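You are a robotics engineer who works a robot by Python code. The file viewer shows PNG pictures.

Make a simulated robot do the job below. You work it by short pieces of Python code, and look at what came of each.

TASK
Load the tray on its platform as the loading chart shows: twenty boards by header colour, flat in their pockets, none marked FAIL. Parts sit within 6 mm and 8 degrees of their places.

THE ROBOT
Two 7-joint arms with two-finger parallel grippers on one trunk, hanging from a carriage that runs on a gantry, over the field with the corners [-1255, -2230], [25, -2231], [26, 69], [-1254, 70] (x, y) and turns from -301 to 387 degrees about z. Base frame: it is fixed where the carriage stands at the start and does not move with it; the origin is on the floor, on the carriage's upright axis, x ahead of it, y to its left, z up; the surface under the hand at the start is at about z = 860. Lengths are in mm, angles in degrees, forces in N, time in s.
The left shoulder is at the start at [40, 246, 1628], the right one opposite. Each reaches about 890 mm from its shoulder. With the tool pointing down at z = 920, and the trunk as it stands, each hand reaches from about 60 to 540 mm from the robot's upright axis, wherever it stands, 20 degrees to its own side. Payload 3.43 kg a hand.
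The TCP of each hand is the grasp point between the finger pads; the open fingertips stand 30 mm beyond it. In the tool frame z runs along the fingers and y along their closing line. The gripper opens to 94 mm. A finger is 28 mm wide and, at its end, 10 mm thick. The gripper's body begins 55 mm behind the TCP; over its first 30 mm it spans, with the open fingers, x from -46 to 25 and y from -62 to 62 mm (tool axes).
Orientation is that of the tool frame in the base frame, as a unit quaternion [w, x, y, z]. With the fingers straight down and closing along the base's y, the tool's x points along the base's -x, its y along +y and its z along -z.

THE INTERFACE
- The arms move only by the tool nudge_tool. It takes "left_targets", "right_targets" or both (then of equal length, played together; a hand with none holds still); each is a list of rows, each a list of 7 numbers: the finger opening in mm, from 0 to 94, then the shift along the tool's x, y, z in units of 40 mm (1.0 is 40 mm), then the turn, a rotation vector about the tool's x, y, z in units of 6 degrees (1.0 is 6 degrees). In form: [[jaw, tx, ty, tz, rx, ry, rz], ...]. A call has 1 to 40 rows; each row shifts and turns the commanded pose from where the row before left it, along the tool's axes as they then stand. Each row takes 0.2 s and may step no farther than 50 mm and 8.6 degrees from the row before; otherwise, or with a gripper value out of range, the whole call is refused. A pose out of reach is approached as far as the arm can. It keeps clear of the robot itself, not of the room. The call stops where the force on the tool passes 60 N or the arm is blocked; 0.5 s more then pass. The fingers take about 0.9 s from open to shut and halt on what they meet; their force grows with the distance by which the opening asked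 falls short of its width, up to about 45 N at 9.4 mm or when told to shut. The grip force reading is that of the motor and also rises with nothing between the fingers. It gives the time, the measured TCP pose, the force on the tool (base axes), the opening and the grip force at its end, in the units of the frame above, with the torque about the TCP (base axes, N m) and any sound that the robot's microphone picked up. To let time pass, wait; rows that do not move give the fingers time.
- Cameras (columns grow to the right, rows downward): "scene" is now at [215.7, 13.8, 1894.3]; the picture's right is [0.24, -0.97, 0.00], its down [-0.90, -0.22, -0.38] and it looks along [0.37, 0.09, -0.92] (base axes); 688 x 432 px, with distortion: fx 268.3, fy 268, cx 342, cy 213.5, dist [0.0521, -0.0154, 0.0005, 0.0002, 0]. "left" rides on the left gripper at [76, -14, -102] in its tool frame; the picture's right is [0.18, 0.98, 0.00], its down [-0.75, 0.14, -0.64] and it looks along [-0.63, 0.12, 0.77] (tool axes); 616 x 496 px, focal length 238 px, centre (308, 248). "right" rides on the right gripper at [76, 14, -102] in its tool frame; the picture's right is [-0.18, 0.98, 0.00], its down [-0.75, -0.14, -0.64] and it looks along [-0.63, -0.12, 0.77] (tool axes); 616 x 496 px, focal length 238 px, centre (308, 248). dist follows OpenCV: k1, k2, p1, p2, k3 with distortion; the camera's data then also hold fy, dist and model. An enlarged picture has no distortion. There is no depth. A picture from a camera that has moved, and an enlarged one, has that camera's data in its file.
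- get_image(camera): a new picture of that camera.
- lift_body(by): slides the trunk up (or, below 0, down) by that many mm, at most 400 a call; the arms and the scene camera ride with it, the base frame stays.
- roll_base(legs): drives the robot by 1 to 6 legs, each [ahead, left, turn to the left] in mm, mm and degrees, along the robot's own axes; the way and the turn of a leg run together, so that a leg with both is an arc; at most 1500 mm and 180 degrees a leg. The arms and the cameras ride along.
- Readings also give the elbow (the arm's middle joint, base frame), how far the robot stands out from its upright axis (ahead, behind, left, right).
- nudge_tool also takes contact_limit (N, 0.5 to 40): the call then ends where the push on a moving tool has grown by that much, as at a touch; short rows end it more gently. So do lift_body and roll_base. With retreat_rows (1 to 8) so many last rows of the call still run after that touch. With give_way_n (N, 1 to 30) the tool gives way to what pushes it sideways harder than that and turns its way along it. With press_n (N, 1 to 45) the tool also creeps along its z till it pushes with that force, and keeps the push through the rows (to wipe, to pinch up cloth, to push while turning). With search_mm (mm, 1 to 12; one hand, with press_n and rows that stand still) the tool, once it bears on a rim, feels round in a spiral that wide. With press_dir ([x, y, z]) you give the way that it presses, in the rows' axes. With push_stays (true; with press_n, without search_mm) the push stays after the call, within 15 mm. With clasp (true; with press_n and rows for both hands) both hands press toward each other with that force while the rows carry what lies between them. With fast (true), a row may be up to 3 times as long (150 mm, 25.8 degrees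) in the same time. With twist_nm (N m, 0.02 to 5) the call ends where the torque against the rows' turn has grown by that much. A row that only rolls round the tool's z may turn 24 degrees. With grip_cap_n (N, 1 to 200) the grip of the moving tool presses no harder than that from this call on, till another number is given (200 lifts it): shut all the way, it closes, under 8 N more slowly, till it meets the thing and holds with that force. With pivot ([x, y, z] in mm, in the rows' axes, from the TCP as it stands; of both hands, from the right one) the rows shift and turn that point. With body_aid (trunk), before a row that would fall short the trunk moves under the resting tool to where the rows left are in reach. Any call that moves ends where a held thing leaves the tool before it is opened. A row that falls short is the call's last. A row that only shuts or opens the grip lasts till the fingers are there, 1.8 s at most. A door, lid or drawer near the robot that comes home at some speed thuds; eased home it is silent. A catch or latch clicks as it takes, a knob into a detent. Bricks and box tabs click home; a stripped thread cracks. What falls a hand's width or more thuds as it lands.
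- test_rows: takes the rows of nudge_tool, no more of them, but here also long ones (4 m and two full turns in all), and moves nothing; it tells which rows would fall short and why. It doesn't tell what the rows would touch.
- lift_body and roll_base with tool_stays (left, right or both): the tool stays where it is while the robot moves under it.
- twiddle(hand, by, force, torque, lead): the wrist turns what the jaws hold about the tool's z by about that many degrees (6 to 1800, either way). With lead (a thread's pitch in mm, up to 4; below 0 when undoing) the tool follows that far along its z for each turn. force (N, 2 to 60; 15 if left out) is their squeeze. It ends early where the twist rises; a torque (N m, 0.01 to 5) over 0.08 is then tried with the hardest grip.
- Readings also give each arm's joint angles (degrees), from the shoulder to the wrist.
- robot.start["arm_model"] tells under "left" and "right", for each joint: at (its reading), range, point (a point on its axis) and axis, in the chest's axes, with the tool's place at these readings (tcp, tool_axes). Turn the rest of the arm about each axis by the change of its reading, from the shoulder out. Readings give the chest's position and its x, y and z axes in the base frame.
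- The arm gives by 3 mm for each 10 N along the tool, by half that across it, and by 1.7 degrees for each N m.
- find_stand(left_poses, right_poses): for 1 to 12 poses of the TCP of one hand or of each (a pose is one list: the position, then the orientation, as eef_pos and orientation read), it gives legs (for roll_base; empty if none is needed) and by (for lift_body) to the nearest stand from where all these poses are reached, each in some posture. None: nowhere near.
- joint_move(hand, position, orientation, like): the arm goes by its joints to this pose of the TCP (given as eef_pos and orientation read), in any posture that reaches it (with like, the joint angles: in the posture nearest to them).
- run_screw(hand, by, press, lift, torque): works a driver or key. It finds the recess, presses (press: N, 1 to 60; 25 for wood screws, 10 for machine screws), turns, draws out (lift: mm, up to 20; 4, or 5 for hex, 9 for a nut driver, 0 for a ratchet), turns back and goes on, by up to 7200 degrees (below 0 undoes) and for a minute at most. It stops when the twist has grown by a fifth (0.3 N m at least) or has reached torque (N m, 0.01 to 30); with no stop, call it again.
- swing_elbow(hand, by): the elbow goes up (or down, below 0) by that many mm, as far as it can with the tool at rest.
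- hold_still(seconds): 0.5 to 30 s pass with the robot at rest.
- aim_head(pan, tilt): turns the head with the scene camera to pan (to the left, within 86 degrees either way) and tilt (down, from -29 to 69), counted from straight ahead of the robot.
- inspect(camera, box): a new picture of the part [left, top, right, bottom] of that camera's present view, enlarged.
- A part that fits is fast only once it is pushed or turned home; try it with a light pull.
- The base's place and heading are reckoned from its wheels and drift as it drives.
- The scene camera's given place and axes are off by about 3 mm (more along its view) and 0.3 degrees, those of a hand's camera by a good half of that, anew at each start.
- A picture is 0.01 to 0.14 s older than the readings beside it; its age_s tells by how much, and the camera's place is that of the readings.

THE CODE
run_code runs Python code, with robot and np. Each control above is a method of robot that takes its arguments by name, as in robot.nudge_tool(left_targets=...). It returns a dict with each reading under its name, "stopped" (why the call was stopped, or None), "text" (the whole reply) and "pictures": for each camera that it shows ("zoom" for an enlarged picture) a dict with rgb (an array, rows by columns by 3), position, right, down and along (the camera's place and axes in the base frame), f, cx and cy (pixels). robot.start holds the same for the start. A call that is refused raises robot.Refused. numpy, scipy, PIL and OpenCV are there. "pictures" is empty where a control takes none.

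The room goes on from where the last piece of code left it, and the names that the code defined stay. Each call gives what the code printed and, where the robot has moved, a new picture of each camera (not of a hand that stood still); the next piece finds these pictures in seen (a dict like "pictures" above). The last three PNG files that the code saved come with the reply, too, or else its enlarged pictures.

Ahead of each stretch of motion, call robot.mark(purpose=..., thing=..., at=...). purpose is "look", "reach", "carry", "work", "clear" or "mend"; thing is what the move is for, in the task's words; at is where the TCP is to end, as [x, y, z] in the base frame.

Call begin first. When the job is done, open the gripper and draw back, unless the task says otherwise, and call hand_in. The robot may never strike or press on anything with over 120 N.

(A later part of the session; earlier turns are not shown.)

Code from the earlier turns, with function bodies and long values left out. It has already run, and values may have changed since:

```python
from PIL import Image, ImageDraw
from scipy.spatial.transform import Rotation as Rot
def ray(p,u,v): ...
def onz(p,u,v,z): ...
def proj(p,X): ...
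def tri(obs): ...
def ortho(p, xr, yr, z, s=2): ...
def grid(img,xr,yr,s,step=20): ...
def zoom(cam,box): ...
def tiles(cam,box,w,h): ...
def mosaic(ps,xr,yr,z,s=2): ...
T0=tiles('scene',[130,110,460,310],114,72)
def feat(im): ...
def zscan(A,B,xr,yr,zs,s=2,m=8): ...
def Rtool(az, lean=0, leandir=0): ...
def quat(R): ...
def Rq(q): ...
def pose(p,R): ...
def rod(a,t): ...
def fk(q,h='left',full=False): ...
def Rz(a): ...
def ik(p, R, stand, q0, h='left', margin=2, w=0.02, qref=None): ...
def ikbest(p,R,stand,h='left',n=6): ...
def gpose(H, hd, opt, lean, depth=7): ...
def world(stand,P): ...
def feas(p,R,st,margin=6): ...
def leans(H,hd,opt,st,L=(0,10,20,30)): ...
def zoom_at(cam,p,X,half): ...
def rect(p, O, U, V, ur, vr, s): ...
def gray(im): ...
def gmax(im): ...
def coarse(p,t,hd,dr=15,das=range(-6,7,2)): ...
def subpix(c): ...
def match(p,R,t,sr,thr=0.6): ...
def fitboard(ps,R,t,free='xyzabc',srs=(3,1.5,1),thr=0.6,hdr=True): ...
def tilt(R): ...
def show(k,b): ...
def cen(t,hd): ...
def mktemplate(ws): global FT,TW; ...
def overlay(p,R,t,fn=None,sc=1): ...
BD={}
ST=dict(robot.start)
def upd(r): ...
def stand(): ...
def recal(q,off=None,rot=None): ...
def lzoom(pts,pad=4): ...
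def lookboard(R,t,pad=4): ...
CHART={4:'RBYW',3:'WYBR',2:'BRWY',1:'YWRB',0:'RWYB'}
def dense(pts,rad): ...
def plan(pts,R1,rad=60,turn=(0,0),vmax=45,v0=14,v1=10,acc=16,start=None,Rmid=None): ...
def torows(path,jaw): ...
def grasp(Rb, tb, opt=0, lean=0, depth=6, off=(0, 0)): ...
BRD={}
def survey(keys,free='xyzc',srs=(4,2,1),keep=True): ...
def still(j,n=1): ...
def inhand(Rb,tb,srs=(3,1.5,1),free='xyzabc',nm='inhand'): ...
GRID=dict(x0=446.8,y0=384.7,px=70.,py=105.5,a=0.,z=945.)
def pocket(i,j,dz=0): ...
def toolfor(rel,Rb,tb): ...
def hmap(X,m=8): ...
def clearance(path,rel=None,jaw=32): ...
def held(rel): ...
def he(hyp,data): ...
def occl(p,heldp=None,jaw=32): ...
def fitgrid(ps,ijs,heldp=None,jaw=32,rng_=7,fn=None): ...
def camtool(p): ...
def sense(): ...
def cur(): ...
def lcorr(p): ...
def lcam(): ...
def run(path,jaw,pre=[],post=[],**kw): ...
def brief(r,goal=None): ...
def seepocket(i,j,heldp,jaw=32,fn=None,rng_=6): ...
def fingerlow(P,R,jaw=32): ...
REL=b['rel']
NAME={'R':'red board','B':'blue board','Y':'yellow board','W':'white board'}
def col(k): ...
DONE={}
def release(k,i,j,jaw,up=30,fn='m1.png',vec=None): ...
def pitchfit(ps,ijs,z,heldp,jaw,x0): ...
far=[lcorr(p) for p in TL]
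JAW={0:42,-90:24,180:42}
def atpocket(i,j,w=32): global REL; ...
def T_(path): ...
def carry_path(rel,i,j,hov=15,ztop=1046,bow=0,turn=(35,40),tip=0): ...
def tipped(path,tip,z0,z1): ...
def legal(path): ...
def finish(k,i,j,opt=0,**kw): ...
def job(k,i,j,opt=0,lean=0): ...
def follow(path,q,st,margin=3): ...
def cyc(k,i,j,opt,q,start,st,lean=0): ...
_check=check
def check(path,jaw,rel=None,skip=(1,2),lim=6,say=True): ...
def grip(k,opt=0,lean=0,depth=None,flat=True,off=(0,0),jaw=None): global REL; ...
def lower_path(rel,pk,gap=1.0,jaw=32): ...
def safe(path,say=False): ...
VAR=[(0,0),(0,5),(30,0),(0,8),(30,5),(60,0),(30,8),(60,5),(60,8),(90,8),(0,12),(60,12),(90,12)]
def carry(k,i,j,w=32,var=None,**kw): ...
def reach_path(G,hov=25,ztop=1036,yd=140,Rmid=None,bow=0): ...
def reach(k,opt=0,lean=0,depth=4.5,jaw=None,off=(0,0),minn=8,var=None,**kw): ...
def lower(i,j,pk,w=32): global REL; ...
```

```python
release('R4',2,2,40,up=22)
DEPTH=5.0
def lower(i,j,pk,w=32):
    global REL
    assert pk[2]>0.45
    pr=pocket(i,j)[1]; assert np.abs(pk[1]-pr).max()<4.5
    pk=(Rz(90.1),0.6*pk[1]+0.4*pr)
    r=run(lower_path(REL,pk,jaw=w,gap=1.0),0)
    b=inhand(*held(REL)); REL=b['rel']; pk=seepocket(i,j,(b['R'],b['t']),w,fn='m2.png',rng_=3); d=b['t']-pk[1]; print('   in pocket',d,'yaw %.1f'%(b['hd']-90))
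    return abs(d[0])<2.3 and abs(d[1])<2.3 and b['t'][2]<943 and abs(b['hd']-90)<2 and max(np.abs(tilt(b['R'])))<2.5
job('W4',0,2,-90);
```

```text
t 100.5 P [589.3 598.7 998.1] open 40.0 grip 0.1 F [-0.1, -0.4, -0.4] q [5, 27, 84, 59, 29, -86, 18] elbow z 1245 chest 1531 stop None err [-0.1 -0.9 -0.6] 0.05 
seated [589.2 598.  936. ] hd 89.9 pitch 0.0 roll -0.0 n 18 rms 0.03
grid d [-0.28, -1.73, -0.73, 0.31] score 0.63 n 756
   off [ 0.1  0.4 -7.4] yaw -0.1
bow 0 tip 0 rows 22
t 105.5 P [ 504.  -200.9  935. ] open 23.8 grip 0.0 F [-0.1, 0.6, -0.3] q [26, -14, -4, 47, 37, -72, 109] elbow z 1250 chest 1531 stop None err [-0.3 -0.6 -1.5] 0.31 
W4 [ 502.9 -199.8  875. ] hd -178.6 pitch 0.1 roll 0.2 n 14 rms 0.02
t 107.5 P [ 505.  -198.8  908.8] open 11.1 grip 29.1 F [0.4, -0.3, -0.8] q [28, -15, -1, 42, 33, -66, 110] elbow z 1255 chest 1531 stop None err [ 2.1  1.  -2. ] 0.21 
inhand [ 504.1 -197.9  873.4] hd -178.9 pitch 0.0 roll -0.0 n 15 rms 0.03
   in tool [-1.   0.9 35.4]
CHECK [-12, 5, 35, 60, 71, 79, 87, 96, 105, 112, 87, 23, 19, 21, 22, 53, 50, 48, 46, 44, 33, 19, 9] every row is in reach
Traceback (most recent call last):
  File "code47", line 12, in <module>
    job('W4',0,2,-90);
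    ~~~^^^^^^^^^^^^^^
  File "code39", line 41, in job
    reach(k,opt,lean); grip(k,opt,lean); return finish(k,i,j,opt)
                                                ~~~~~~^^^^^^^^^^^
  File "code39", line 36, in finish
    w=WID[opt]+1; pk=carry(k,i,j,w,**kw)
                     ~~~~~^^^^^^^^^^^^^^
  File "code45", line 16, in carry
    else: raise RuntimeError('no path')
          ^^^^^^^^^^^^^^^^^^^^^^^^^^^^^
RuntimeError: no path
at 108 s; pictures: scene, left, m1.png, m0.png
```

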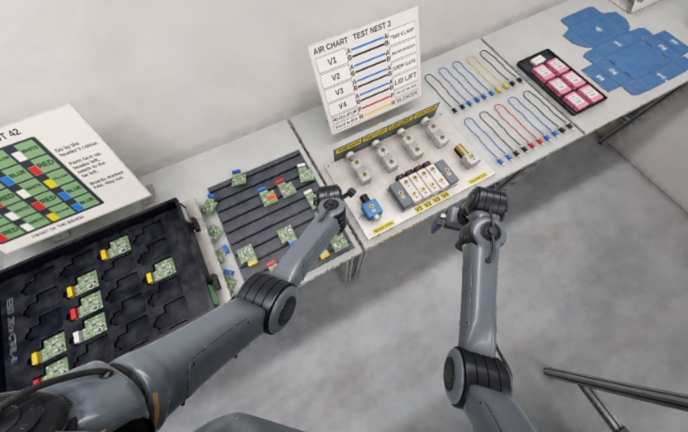

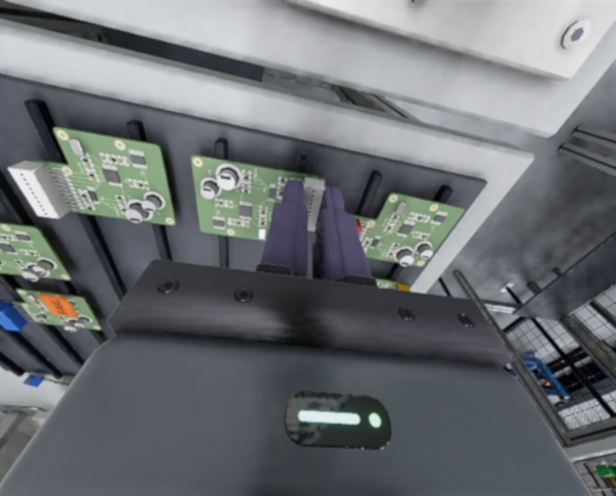

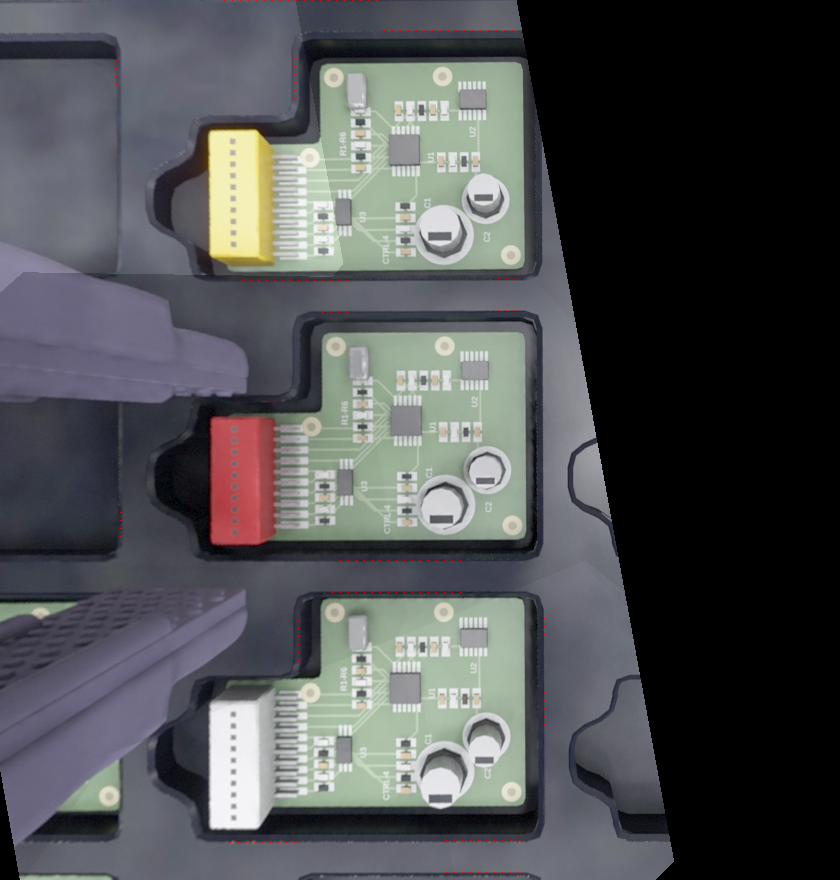

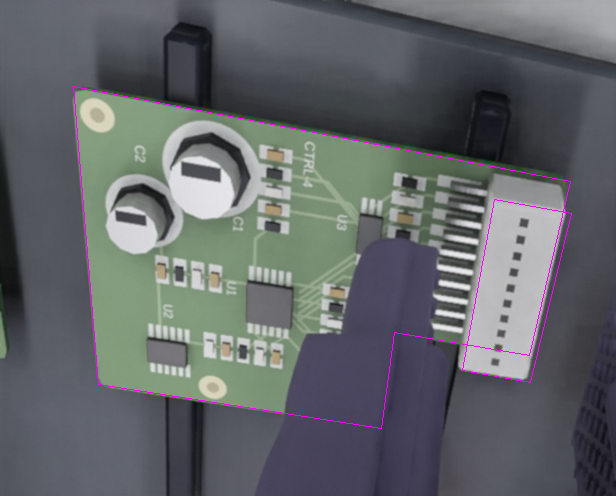

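```python
def check(path,jaw,rel=None,skip=(2,2),lim=6,say=True):
    return safe(path,say) and _check(path,jaw,rel,skip,lim,say)
finish('W4',0,2,-90); job('R3',3,0);
```

```text
bow 60 tip 8 rows 23
t 112.6 P [445.9 598.7 997.5] open 11.1 grip 29.1 F [-0.4, -0.4, 0.5] q [-2, 8, 101, 85, -2, -93, -57] elbow z 1199 chest 1531 stop None err [-2.2  0.5  0.8] 0.20 
inhand [446.7 599.7 962. ] hd 90.1 pitch 0.1 roll 0.2 n 15 rms 0.03
   in tool [-1.   0.9 35.4]
grid d [-0.47, 2.04, -1.25, 0.02] score 0.73 n 290
   board - pocket [-1.8 -1.4 19.1]
board above floor at release 4.0
t 113.6 P [447.8 597.6 975.7] open 11.1 grip 28.9 F [-0.5, 0.2, -0.4] q [-2, 8, 101, 81, -2, -90, -57] elbow z 1196 chest 1531 stop None err [ 0.1 -1.8  1.1] 0.23 
inhand [448.9 598.5 940.2] hd 90.1 pitch -0.1 roll -0.2 n 15 rms 0.03
   in tool [-1.1  0.9 35.5]
grid d [-0.22, -0.47, -0.57, -0.13] score 0.76 n 178
   in pocket [ 0.2 -0.1 -3.4] yaw 0.1
t 115.0 P [448.1 598.  998. ] open 21.0 grip 0.1 F [0.5, 0.1, 0.1] q [-1, 8, 102, 85, -2, -93, -57] elbow z 1199 chest 1531 stop None err [0.3 0.4 0.2] 0.09 
seated [449.  598.9 937. ] hd 90.1 pitch -0.2 roll 0.2 n 14 rms 0.02
grid d [1.19, 0.53, -0.16, -0.14] score 0.71 n 295
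   off [-1.1 -0.7 -7.1] yaw 0.1
bow 90 tip 8 rows 17
t 118.8 P [475.6  51.4 937.4] open 42.0 grip 0.1 F [-0.2, -0.1, -0.7] q [-12, -3, 6, 97, 17, -84, 18] elbow z 1193 chest 1531 stop None err [ 1.1 -0.6  1.4] 0.22 
R3 [477.1  52.1 876. ] hd 1.3 pitch -0.2 roll -0.4 n 18 rms 0.03
t 120.9 P [475.8  53.3 910.2] open 30.0 grip 26.2 F [0.3, 0.3, -0.1] q [-11, -4, 8, 92, 17, -80, 19] elbow z 1193 chest 1531 stop None err [-1.4  1.2 -1.6] 0.36 
inhand [475.1  53.6 874.2] hd 2.4 pitch -0.4 roll -0.5 n 17 rms 0.03
   in tool [ 0.7  0.1 36. ]
bow 0 tip 0 rows 16
t 124.6 P [662.3 389.7 997.7] open 30.0 grip 25.6 F [-1.2, -0.5, -0.2] q [9, 15, 55, 73, 38, -91, 37] elbow z 1216 chest 1531 stop None err [1.8 1.5 0.5] 0.15 
inhand [661.8 389.3 961.9] hd 90.0 pitch 0.1 roll -0.0 n 17 rms 0.03
   in tool [ 0.6  0.1 35.9]
grid d [0.02, -0.28, -0.31, 0.31] score 0.70 n 605
   board - pocket [ 1.9  1.8 18. ]
board above floor at release 3.9
t 125.8 P [659.6 386.5 973.4] open 30.0 grip 26.0 F [-0.9, -0.3, 0.5] q [10, 14, 57, 70, 37, -87, 37] elbow z 1217 chest 1531 stop None err [-0.9 -1.5 -2.1] 0.24 
inhand [659.1 386.1 937.6] hd 89.9 pitch 0.2 roll -0.0 n 17 rms 0.03
   in tool [ 0.6  0.1 35.9]
grid d [0.4, -0.42, -2.23, -0.01] score 0.65 n 498
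   in pocket [-1.2 -1.3 -4.4] yaw -0.1
t 127.4 P [660.3 386.4 997.2] open 40.1 grip 0.1 F [0.2, 0.0, -0.5] q [9, 14, 54, 74, 38, -91, 37] elbow z 1216 chest 1531 stop None err [ 0.8 -0.1  1.8] 0.06 
seated [659.5 385.7 936.9] hd 89.9 pitch -0.0 roll -0.0 n 18 rms 0.04
grid d [0.33, -1.62, 0.19, 0.11] score 0.69 n 653
   off [-0.7 -0.5 -7.5] yaw -0.1
at 127 s; pictures: scene, left, m0.png, m2.png, m1.png
```

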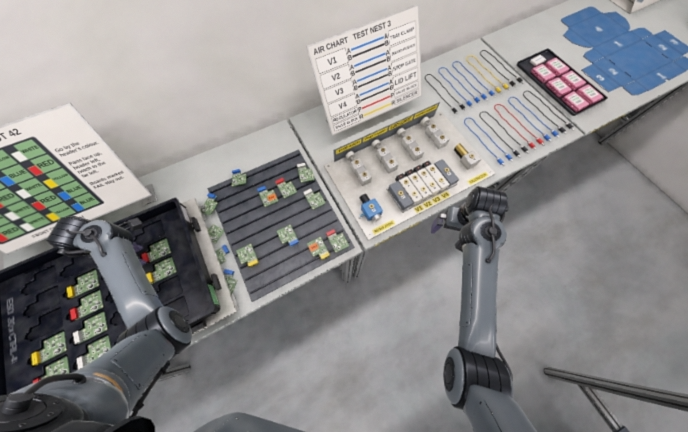

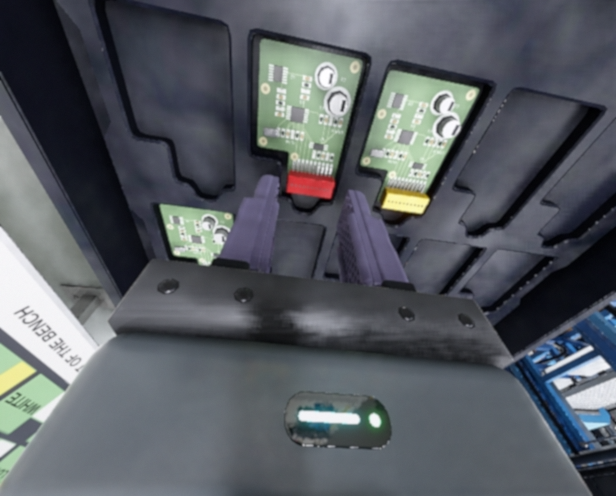

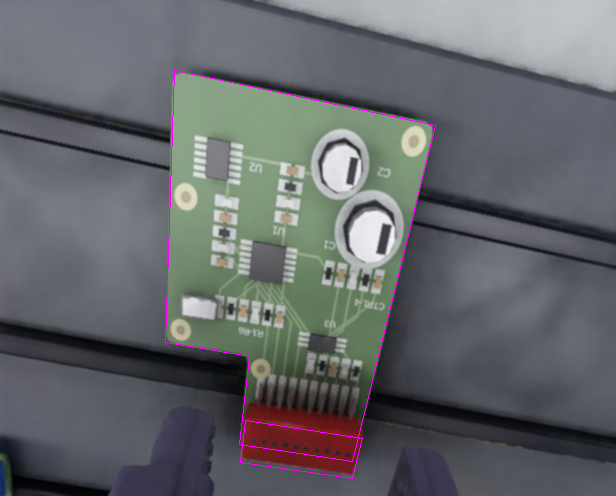

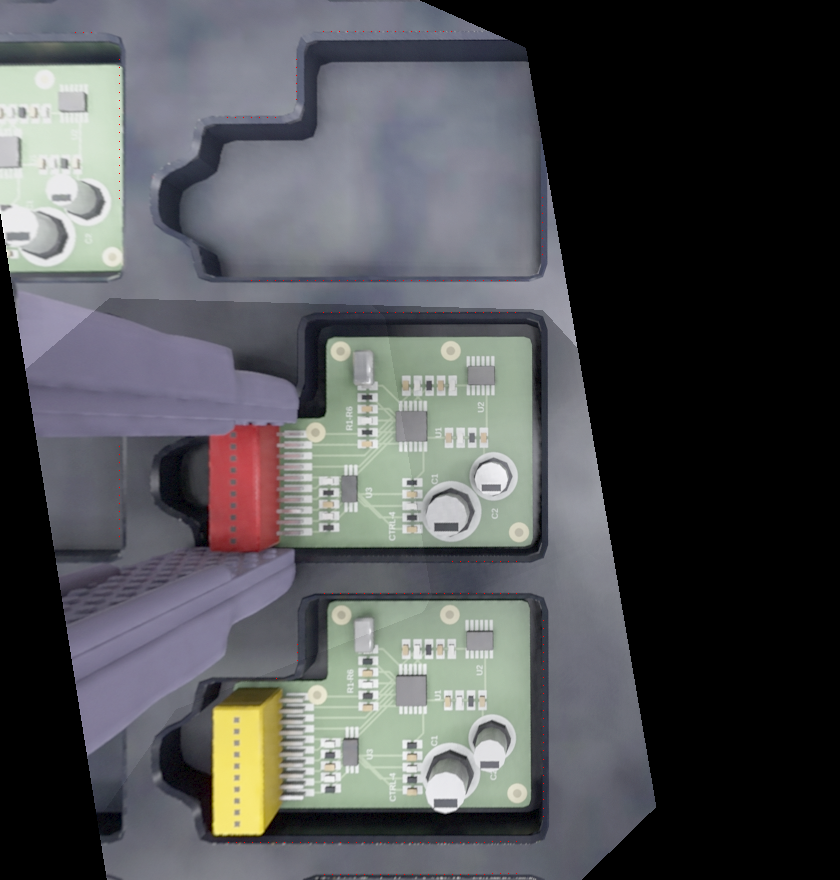

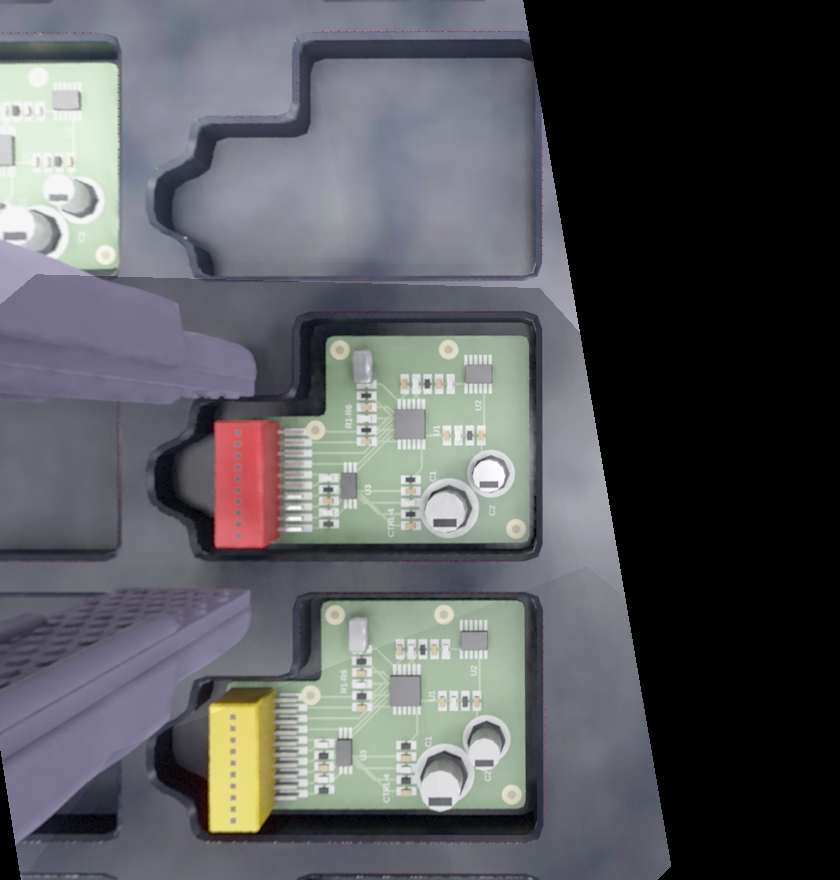

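```python
reach('Y4',-90)
for k in('U1','U2','U3'): BRD[k]=(BD[k]['R'],BD[k]['t']+[-2,-1,-1])
ims=[]
for k in('U1','U2','U3'):
    p=lookboard(*BRD[k],8); b=fitboard([p],*BRD[k],'xyzc',srs=(5,3,1.5,1)); show(k,b)
    ims.append(np.array(overlay(p,*(BRD[k] if b is None else (b['R'],b['t']))).resize((616,int(616*p['rgb'].shape[0]/p['rgb'].shape[1])))))
grip('Y4',-90)
for n,im in zip(('m0.png','m1.png','m2.png'),ims): Image.fromarray(im).save(n)
```

```text
bow 0 tip 0 rows 12
t 130.2 P [504.7 105.9 934.7] open 24.4 grip 0.0 F [0.3, 0.7, 0.4] q [-6, -9, 17, 93, 50, -82, 65] elbow z 1189 chest 1531 stop None err [ 0.2 -1.1 -1.3] 0.36 
Y4 [503.3 106.4 873.7] hd 179.5 pitch -0.0 roll 0.1 n 14 rms 0.02
U1 [519.7 192.1 861. ] hd -42.6 pitch 0.0 roll 0.0 n 7 rms 0.18
U2 [602.2 175.7 859.3] hd -84.0 pitch 0.0 roll 0.0 n 11 rms 0.05
U3 [714.7 231.2 859.3] hd 31.6 pitch 0.0 roll 0.0 n 6 rms 0.40
t 132.2 P [503.6 106.9 910. ] open 11.0 grip 28.8 F [-0.1, 1.4, -0.3] q [-4, -12, 22, 89, 46, -76, 64] elbow z 1195 chest 1531 stop None err [0.3 0.5 0.5] 0.53 
inhand [502.7 106.7 874.6] hd 179.8 pitch 0.0 roll 0.1 n 15 rms 0.03
   in tool [ 0.3  0.9 35.5]
at 132 s; pictures: scene, left, m0.png, m1.png, m2.png
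```

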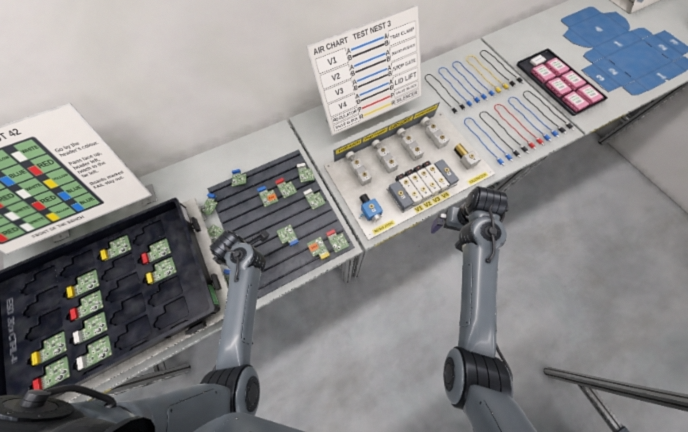

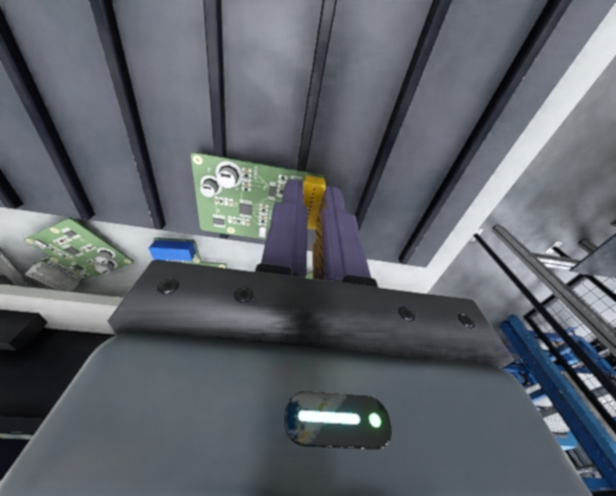

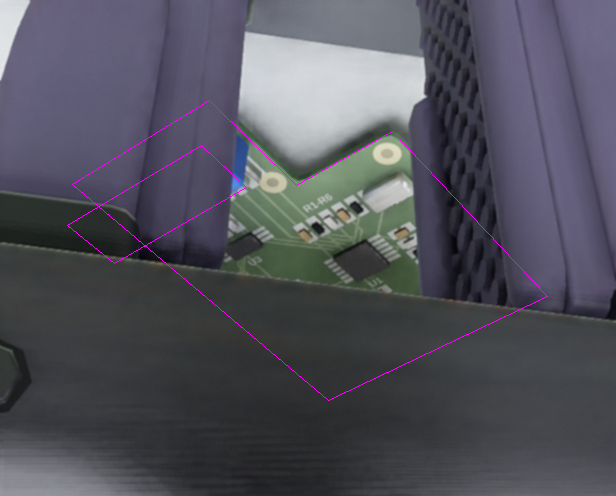

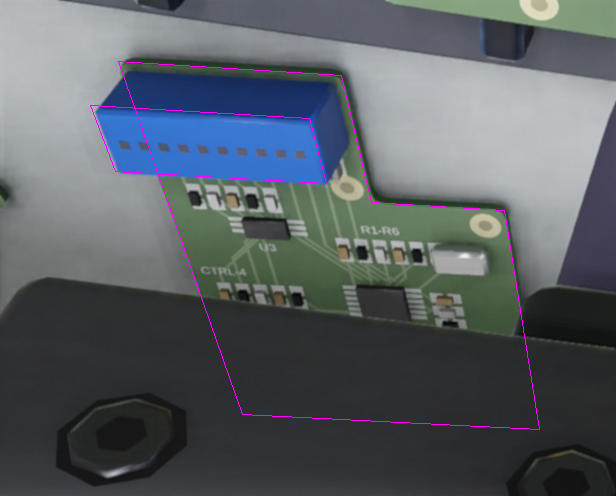

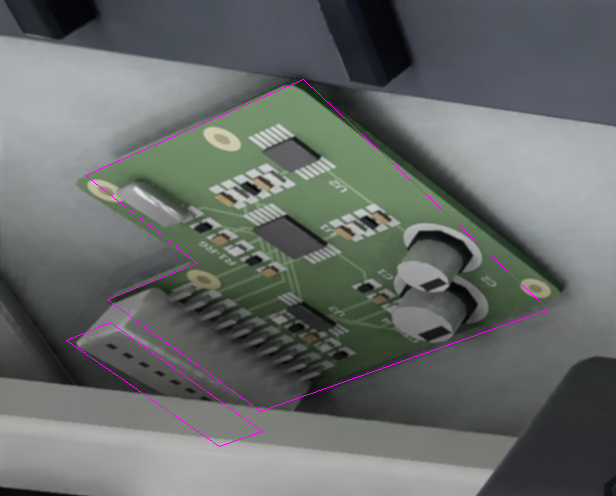

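```python
R0,t0=BRD['U3']; pU3=lookboard(R0,t0,10)
best=None
for pit in(0,-4,-8):
    for rol in(0,-4,4):
        Rt=R0@Rot.from_euler('yx',[-pit,rol],degrees=True).as_matrix()
        b=fitboard([pU3],Rt,t0+[0,0,-2],srs=(5,4,3,1.5,1))
        if b and(best is None or b['n']-40*b['rms']>best['n']-40*best['rms']): best=b
show('U3',best); overlay(pU3,best['R'],best['t'],'m0.png',2); BRD['U3']=(best['R'],best['t'])
print('corners',np.array([(6,16,0),(6,-16,0),(-18,-37,0),(-71.5,-37.5,0),(-71.5,16,0),(-50.8,7.1,8),(-61.8,-1.9,8)])@best['R'].T+best['t'])
pE=lcorr(zoom('left',[0,190,170,350]))
# wall plane y=200 seen from this camera
im,_=rect(pE,[0,200,0],[0,0,1],[1,0,0],(850,940),(600,800),6); grid(im,(850,940),(600,800),6,10).save('m1.png')
SC=robot.get_image(camera='scene')['pictures']['scene']
xr=(440,860); yr=(130,270)
TS_=tiles('scene',[180,180,260,300],114,72)
Image.fromarray(np.hstack([np.array(grid(mosaic(ps,xr,yr,907,2.5),xr,yr,2.5)) for ps in(far,T0,TS_,[pE])])).save('m2.png')
```

```text
U3 [710.1 227.4 862. ] hd 31.8 pitch -0.2 roll -7.0 n 12 rms 0.15
corners [[706.8 244.1 860. ]
 [723.6 217.1 863.9]
 [714.1 186.7 866.6]
 [668.9 158.1 866.8]
 [640.9 203.3 860.2]
 [662.7 207.5 869.2]
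 [658.1 194.1 870.3]]
at 132 s; pictures: m0.png, m1.png, m2.png
```

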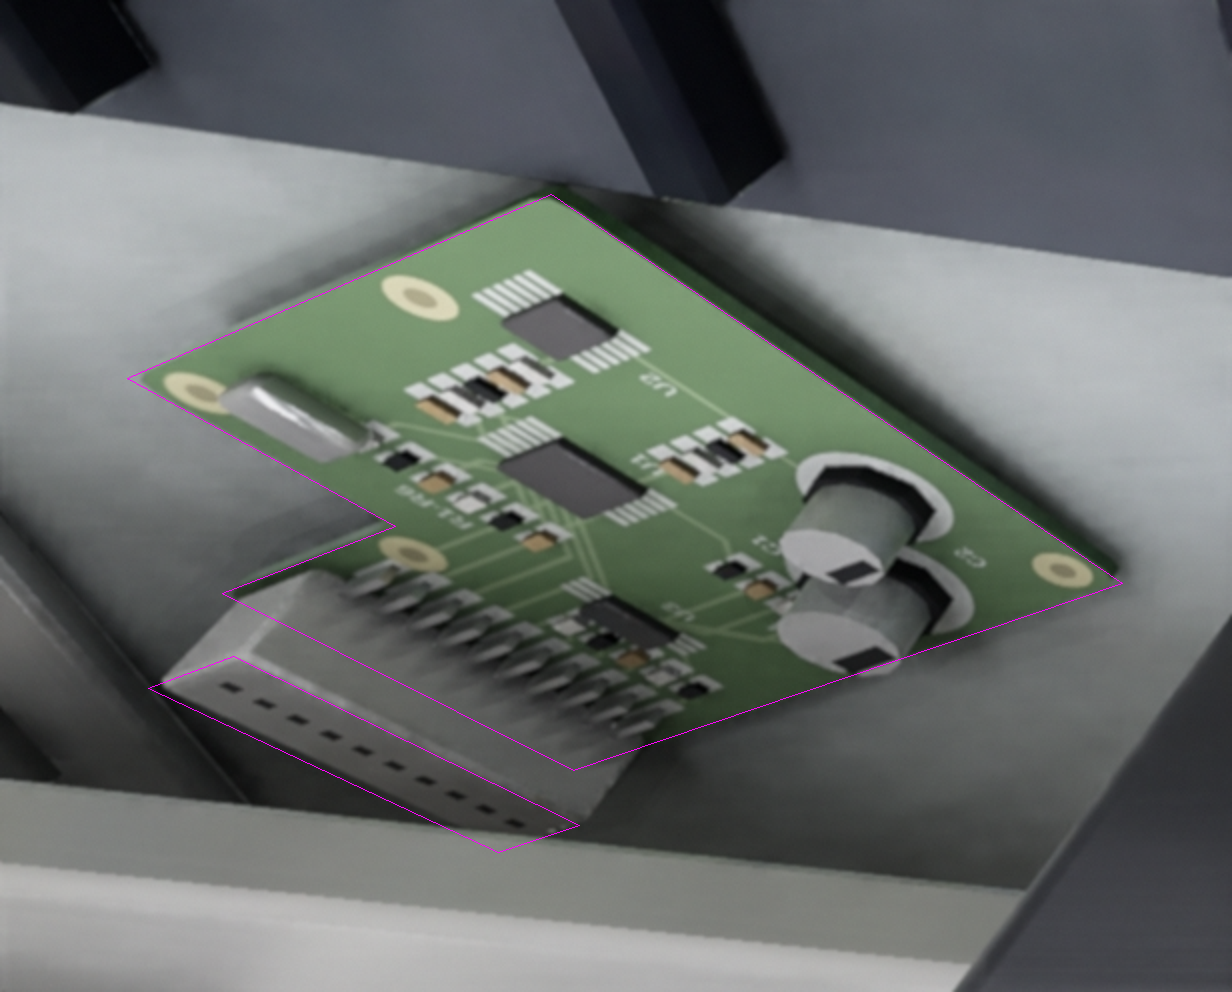

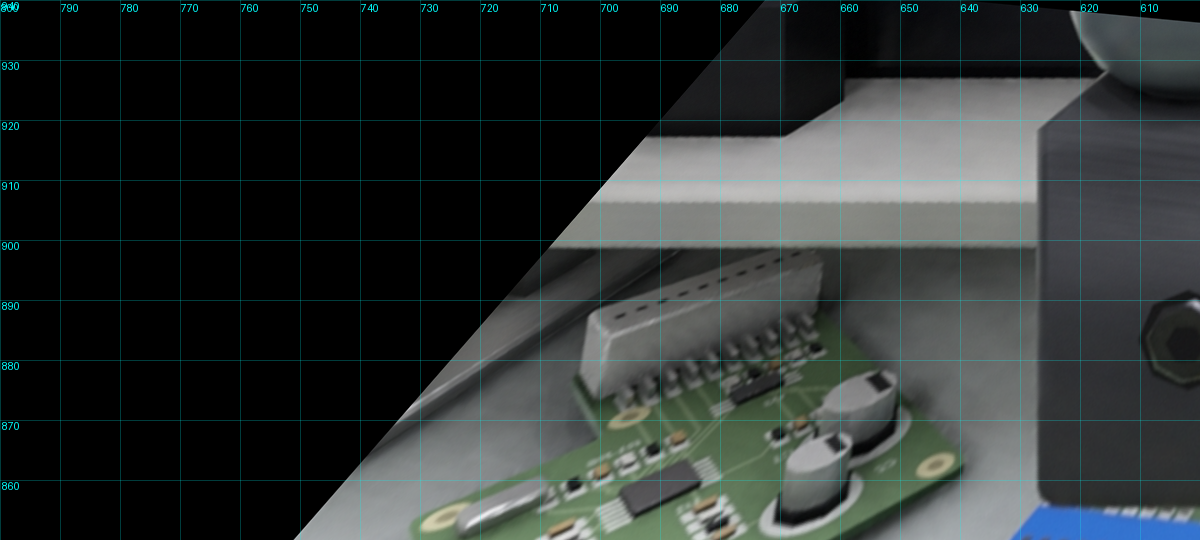

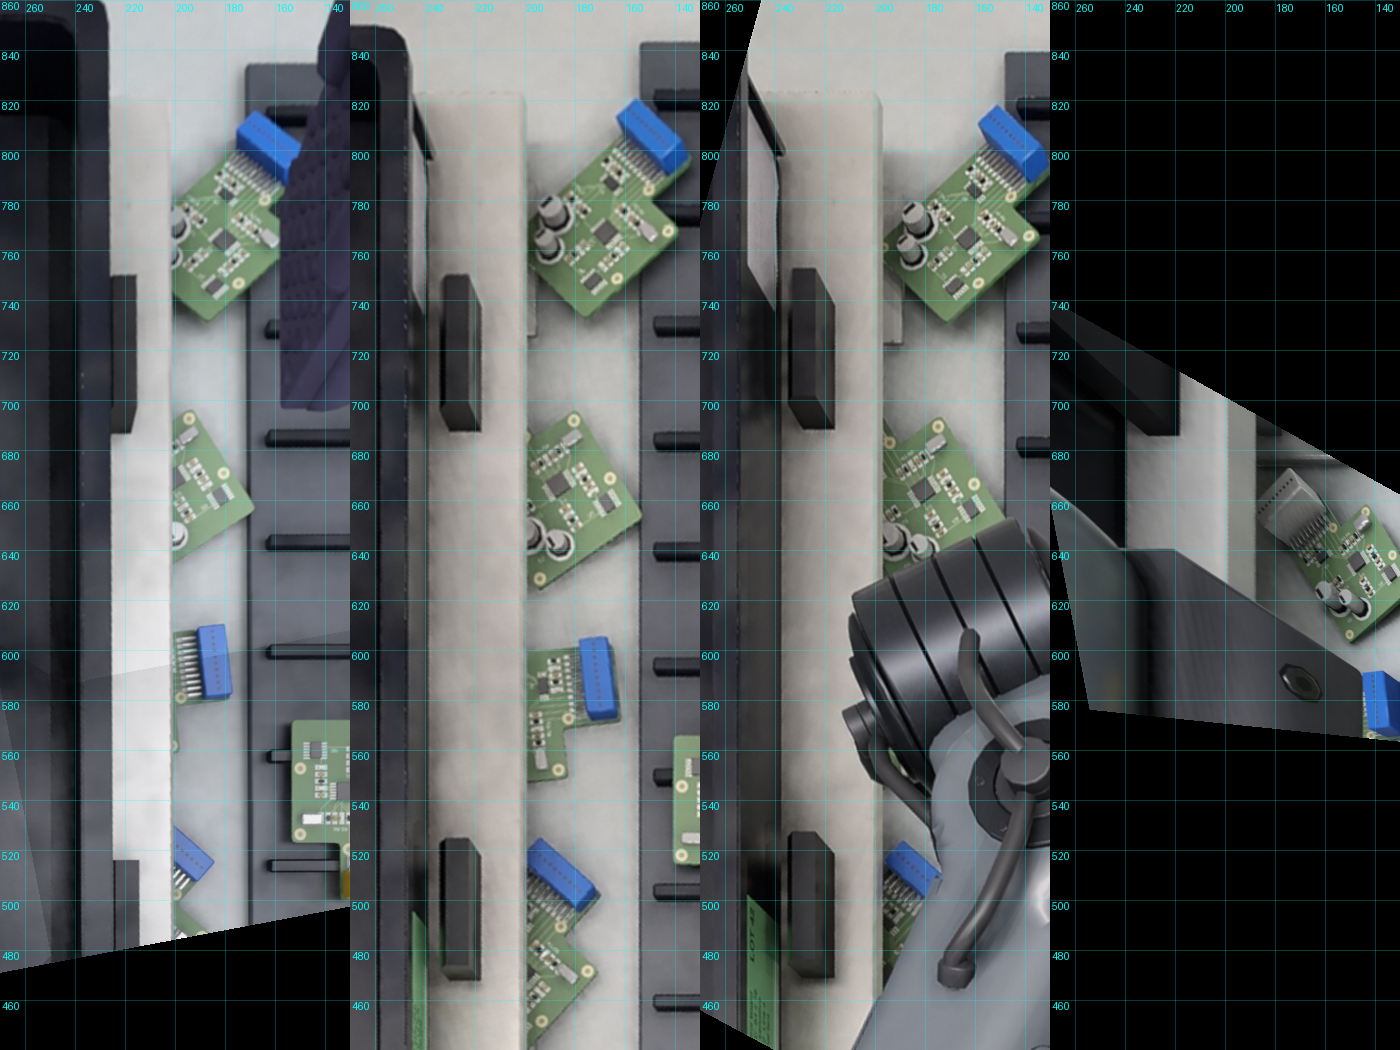

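```python
finish('Y4',0,1,-90); job('R5',1,1);
```

```text
MODEL [[-7, -16, 65, 117, 11, -88, -16, 0, 0], [-5, -17, 73, 118, 6, -88, -28, 0, 0], [-2, -16, 82, 116, 2, -89, -38, 0, 0]]
Traceback (most recent call last):
  File "code51", line 2, in <module>
    finish('Y4',0,1,-90); job('R5',1,1);
    ~~~~~~^^^^^^^^^^^^^^
  File "code39", line 36, in finish
    w=WID[opt]+1; pk=carry(k,i,j,w,**kw)
                     ~~~~~^^^^^^^^^^^^^^
  File "code45", line 16, in carry
    else: raise RuntimeError('no path')
          ^^^^^^^^^^^^^^^^^^^^^^^^^^^^^
RuntimeError: no path
at 132 s; pictures: none, as the robot has not moved
```

```python
def carry_path(rel,i,j,hov=15,ztop=1046,bow=0,turn=(35,40),tip=0):
    P,R=cur(); T=toolfor(rel,*pocket(i,j,hov+2)); E=T[0]
    ztop=ztop+(E[2]-hov-2-GRID['z']-36); lifted=P[2]>945
    f=lambda y: P[0]+(E[0]-P[0])*np.clip((y-P[1])/(E[1]-P[1]),0,1)
    pts=(([] if lifted else [P+[0,0,70]])+[[f(120)+bow*.8,120,ztop]] if P[1]<70 else [[P[0]+bow*.35,P[1],ztop]])
    if bow: pts+=[[f(270)+bow,270,ztop]]
    pts+=[[E[0]+bow*.3,E[1]-10,ztop] if j==0 else [f(E[1]-25)+bow*.15,E[1]-25,ztop],E]
    path=plan(pts,T[1],rad=55,turn=turn,vmax=43 if tip else 45)
    if tip: path=tipped(path,tip,E[2]+8,ztop)
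    return path
for kw in [dict(bow=b_,tip=t_) for b_ in(40,70,100) for t_ in(3,5,8)]:
    path=carry_path(REL,0,1,**kw); qs=follow(path,np.array(ST['left_joint angles']),stand())
    z=(qs[:,6]>-80)&(qs[:,6]<22)
    print(kw,len(path),safe(path),legal(path),'J2min %d J6min %.1f'%(qs[:,1].min(),qs[z,5].min()),min(clearance(path,REL)[2:-2]),T_(path))
```

```text
{'bow': 40, 'tip': 3} 17 False True J2min -12 J6min -99.0 21 every row is in reach
{'bow': 40, 'tip': 5} 17 True True J2min -12 J6min -96.5 20 every row is in reach
{'bow': 40, 'tip': 8} 17 False False J2min -15 J6min -95.4 19 every row is in reach
{'bow': 70, 'tip': 3} 18 False True J2min -12 J6min -99.4 21 every row is in reach
{'bow': 70, 'tip': 5} 18 False True J2min -12 J6min -97.0 20 every row is in reach
{'bow': 70, 'tip': 8} 18 True True J2min -13 J6min -95.4 19 every row is in reach
{'bow': 100, 'tip': 3} 18 False True J2min -12 J6min -99.6 21 every row is in reach
{'bow': 100, 'tip': 5} 18 False True J2min -12 J6min -97.3 20 every row is in reach
{'bow': 100, 'tip': 8} 18 True True J2min -12 J6min -95.4 19 every row is in reach
at 132 s; pictures: scene
```

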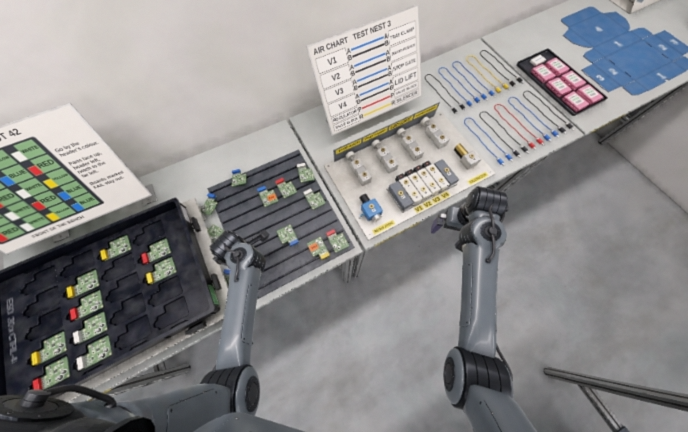

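```python
VAR=[(0,0),(0,5),(30,0),(0,8),(30,5),(60,0),(30,8),(60,5),(60,8),(75,7),(90,8),(110,8),(0,12),(60,12),(90,12)]
finish('Y4',0,1,-90,var=[(70,8)]); job('R5',1,1);
```

```text
bow 70 tip 8 rows 17
t 136.0 P [450.9 492.4 998.3] open 11.0 grip 29.2 F [0.1, 0.3, -0.6] q [-1, -6, 88, 100, 11, -95, -57] elbow z 1189 chest 1531 stop None err [ 1.6 -0.   1.6] 0.51 
inhand [450.7 493.2 962.9] hd 89.6 pitch -0.0 roll 0.2 n 15 rms 0.03
   in tool [ 0.3  1.  35.4]
grid d [-0.63, -0.89, -2.12, 0.16] score 0.78 n 318
   board - pocket [ 2.2  0.9 20.8]
board above floor at release 4.1
t 137.3 P [449.2 490.8 974.7] open 11.0 grip 28.8 F [0.2, 0.5, -0.2] q [0, -6, 90, 97, 10, -91, -58] elbow z 1188 chest 1531 stop None err [ 0.4 -1.1  0.5] 0.28 
inhand [449.4 491.5 939.2] hd 90.1 pitch -0.2 roll -0.2 n 15 rms 0.03
   in tool [ 0.2  1.  35.5]
grid d [0.3, -1.93, -1.18, 0.05] score 0.73 n 157
   in pocket [-0.1  0.2 -3.8] yaw 0.1
t 138.7 P [448.5 491.5 995.8] open 20.9 grip 0.2 F [0.0, -0.1, -0.2] q [0, -6, 89, 101, 11, -94, -57] elbow z 1190 chest 1531 stop None err [-0.8  0.7 -0.9] 0.13 
seated [448.9 492.2 935.6] hd 90.1 pitch -0.1 roll 0.0 n 14 rms 0.03
grid d [-0.22, -1.26, -2.07, 0.25] score 0.74 n 292
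   off [-0.   0.2 -6.5] yaw 0.1
MODEL [[-1, -14, 82, 110, 13, -88, -53, 0, 0], [-4, -18, 75, 115, 15, -86, -48, 0, 0], [-7, -18, 66, 118, 17, -86, -42, 0, 0], [-10, -17, 57, 117, 19, -86, -36, 0, 0], [-11, -14, 48, 117, 22, -86, -29, 0, 0]]
Traceback (most recent call last):
  File "code53", line 3, in <module>
    finish('Y4',0,1,-90,var=[(70,8)]); job('R5',1,1);
                                       ~~~^^^^^^^^^^
  File "code39", line 41, in job
    reach(k,opt,lean); grip(k,opt,lean); return finish(k,i,j,opt)
    ~~~~~^^^^^^^^^^^^
  File "code45", line 35, in reach
    else: raise RuntimeError('no path')
          ^^^^^^^^^^^^^^^^^^^^^^^^^^^^^
RuntimeError: no path
at 139 s; pictures: scene, left, m2.png, m1.png
```

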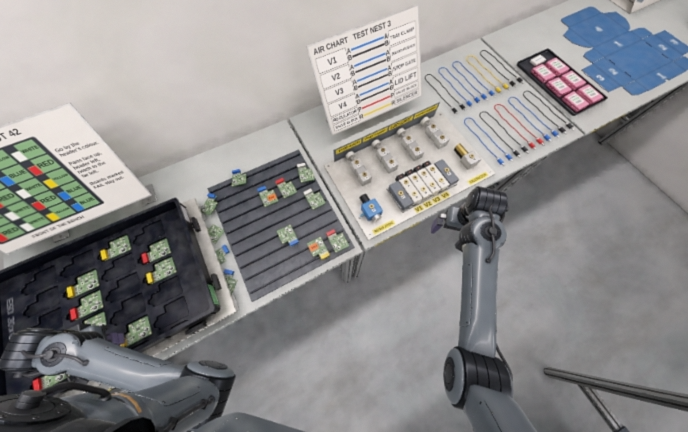

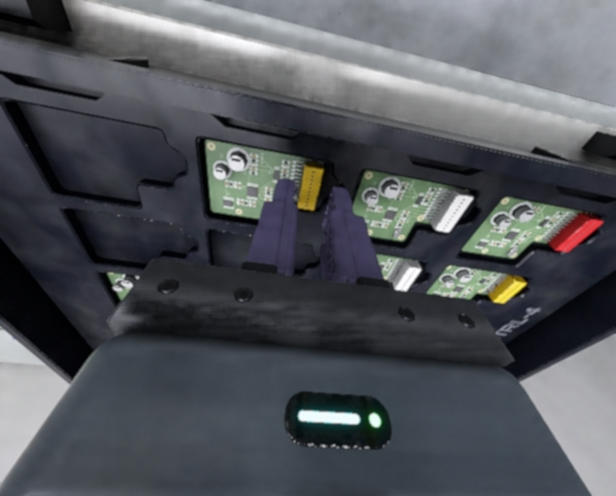

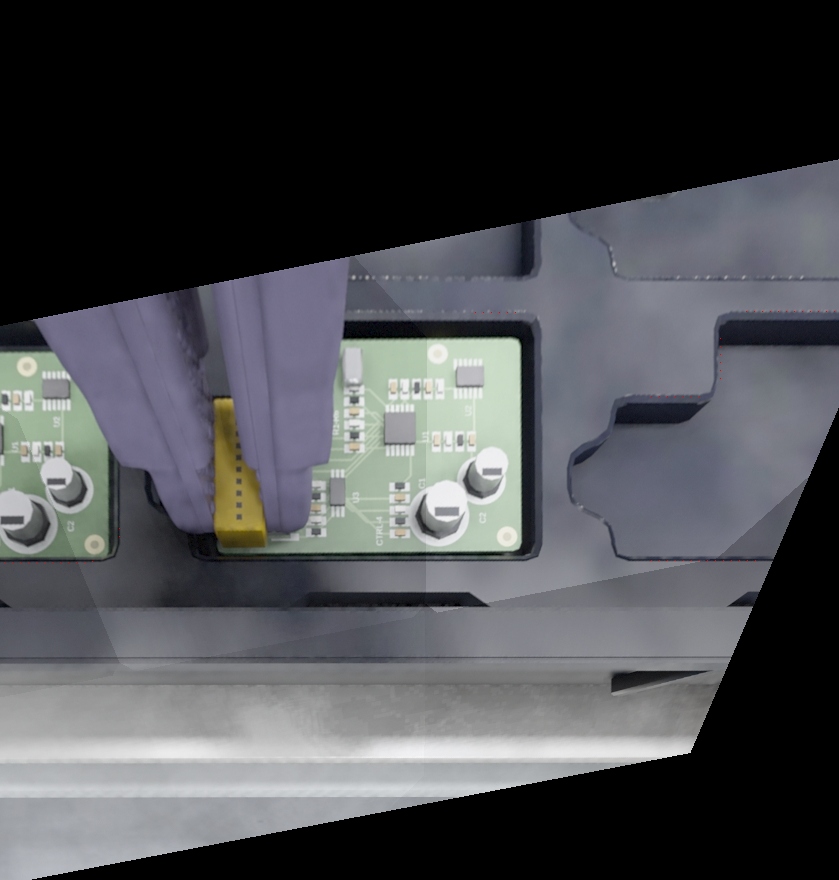

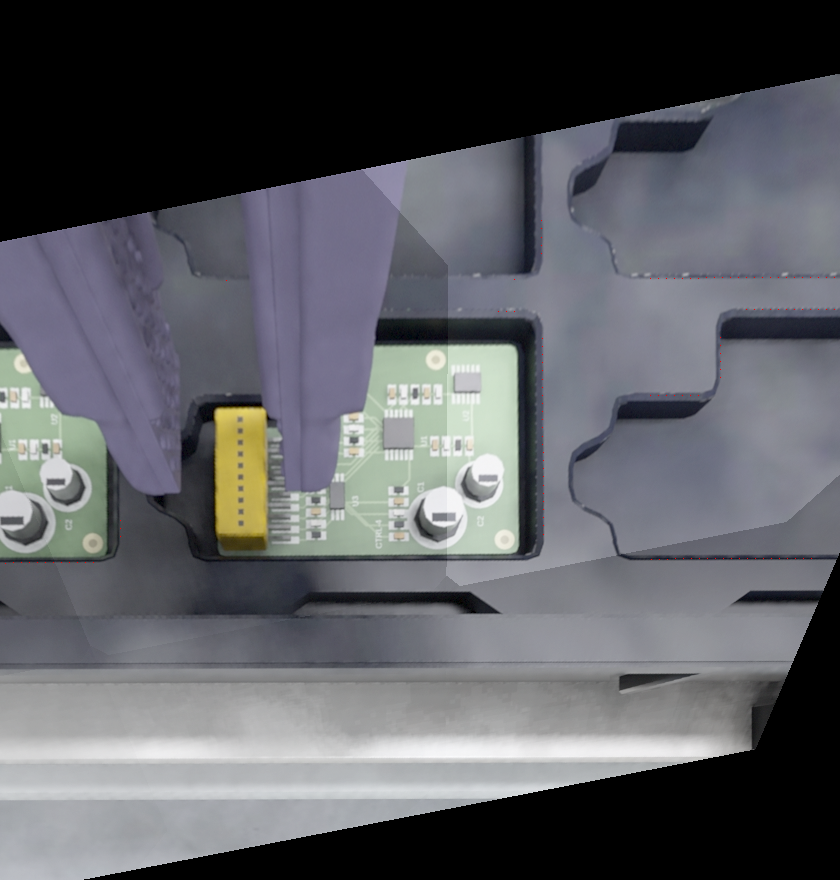

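```python
def reach_path(G,hov=25,ztop=1034,yd=140,Rmid=None,bow=0):
    P,R=cur(); E=G[0]-G[1][:,2]*hov
    f=lambda y: P[0]+(E[0]-P[0])*np.clip((y-P[1])/(E[1]-P[1]),0,1)+bow*np.exp(-((y-260)/260)**2)
    y1=max(P[1]-90,320); A=E-G[1][:,2]*55
    pts=[[f(y1),y1,ztop]]+([[f(270),270,ztop]] if bow and y1>340 else [])
    if E[1]<yd-70: pts+=[[f(yd),yd,ztop],A,E]
    else: pts+=[[A[0]+bow*.5,min(A[1],yd),ztop],E]
    return plan(pts,G[1],rad=60,turn=(10,40),v0=18,Rmid=Rmid,vmax=44)
job('R5',1,1);
```

```text
bow 75 tip 7 rows 19
t 143.0 P [ 475.9 -177.3  932.3] open 41.7 grip 0.0 F [0.6, -0.1, 0.1] q [16, -9, -13, 62, 25, -79, 32] elbow z 1218 chest 1531 stop None err [ 1.4  0.7 -3.7] 0.37 
R5 [ 476.  -177.2  874. ] hd -1.3 pitch -0.4 roll -0.4 n 18 rms 0.03
t 144.9 P [ 476.7 -177.5  910.9] open 29.9 grip 26.6 F [0.4, -0.4, 0.5] q [17, -10, -11, 57, 23, -74, 32] elbow z 1220 chest 1531 stop None err [ 0.7 -0.2  1. ] 0.23 
inhand [ 476.8 -177.3  874.9] hd -1.4 pitch -0.6 roll -0.4 n 17 rms 0.04
   in tool [-0.1  0.1 36. ]
bow 0 tip 8 rows 20
t 149.4 P [517.7 491.8 997.7] open 29.9 grip 25.9 F [-0.1, -0.3, 0.1] q [-2, 6, 72, 88, 50, -95, 11] elbow z 1197 chest 1531 stop None err [-2.  -1.1  0.5] 0.49 
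inhand [517.6 492.5 961.7] hd 90.1 pitch 1.7 roll -0.0 n 18 rms 0.03
   in tool [-0.4  0.1 36. ]
grid d [0.15, -1.56, -1.27, 0.13] score 0.70 n 550
   board - pocket [-1.9  0.6 18.8]
board above floor at release 3.7
t 150.5 P [520.1 493.4 973.7] open 29.9 grip 25.8 F [0.2, -0.9, -0.1] q [2, 6, 76, 83, 47, -91, 9] elbow z 1198 chest 1531 stop None err [ 0.5  0.5 -1.2] 0.61 
inhand [519.7 493.2 937.8] hd 89.8 pitch 0.6 roll 0.5 n 18 rms 0.03
   in tool [-0.5  0.1 35.9]
grid d [0.79, -0.74, -1.9, 0.02] score 0.67 n 459
   in pocket [-0.4  0.5 -4.5] yaw -0.2
t 151.8 P [519.3 494.3 997.7] open 39.9 grip 0.1 F [0.3, 0.0, 0.6] q [-2, 7, 73, 87, 49, -96, 10] elbow z 1197 chest 1531 stop None err [-0.7  0.9  1.9] 0.08 
seated [519.5 493.2 937.2] hd 89.9 pitch 0.1 roll -0.0 n 18 rms 0.03
grid d [0.53, -0.17, 0.05, -0.01] score 0.69 n 595
   off [-0.4  0.  -7. ] yaw -0.1
at 152 s; pictures: scene, left, m0.png, m2.png, m1.png
```

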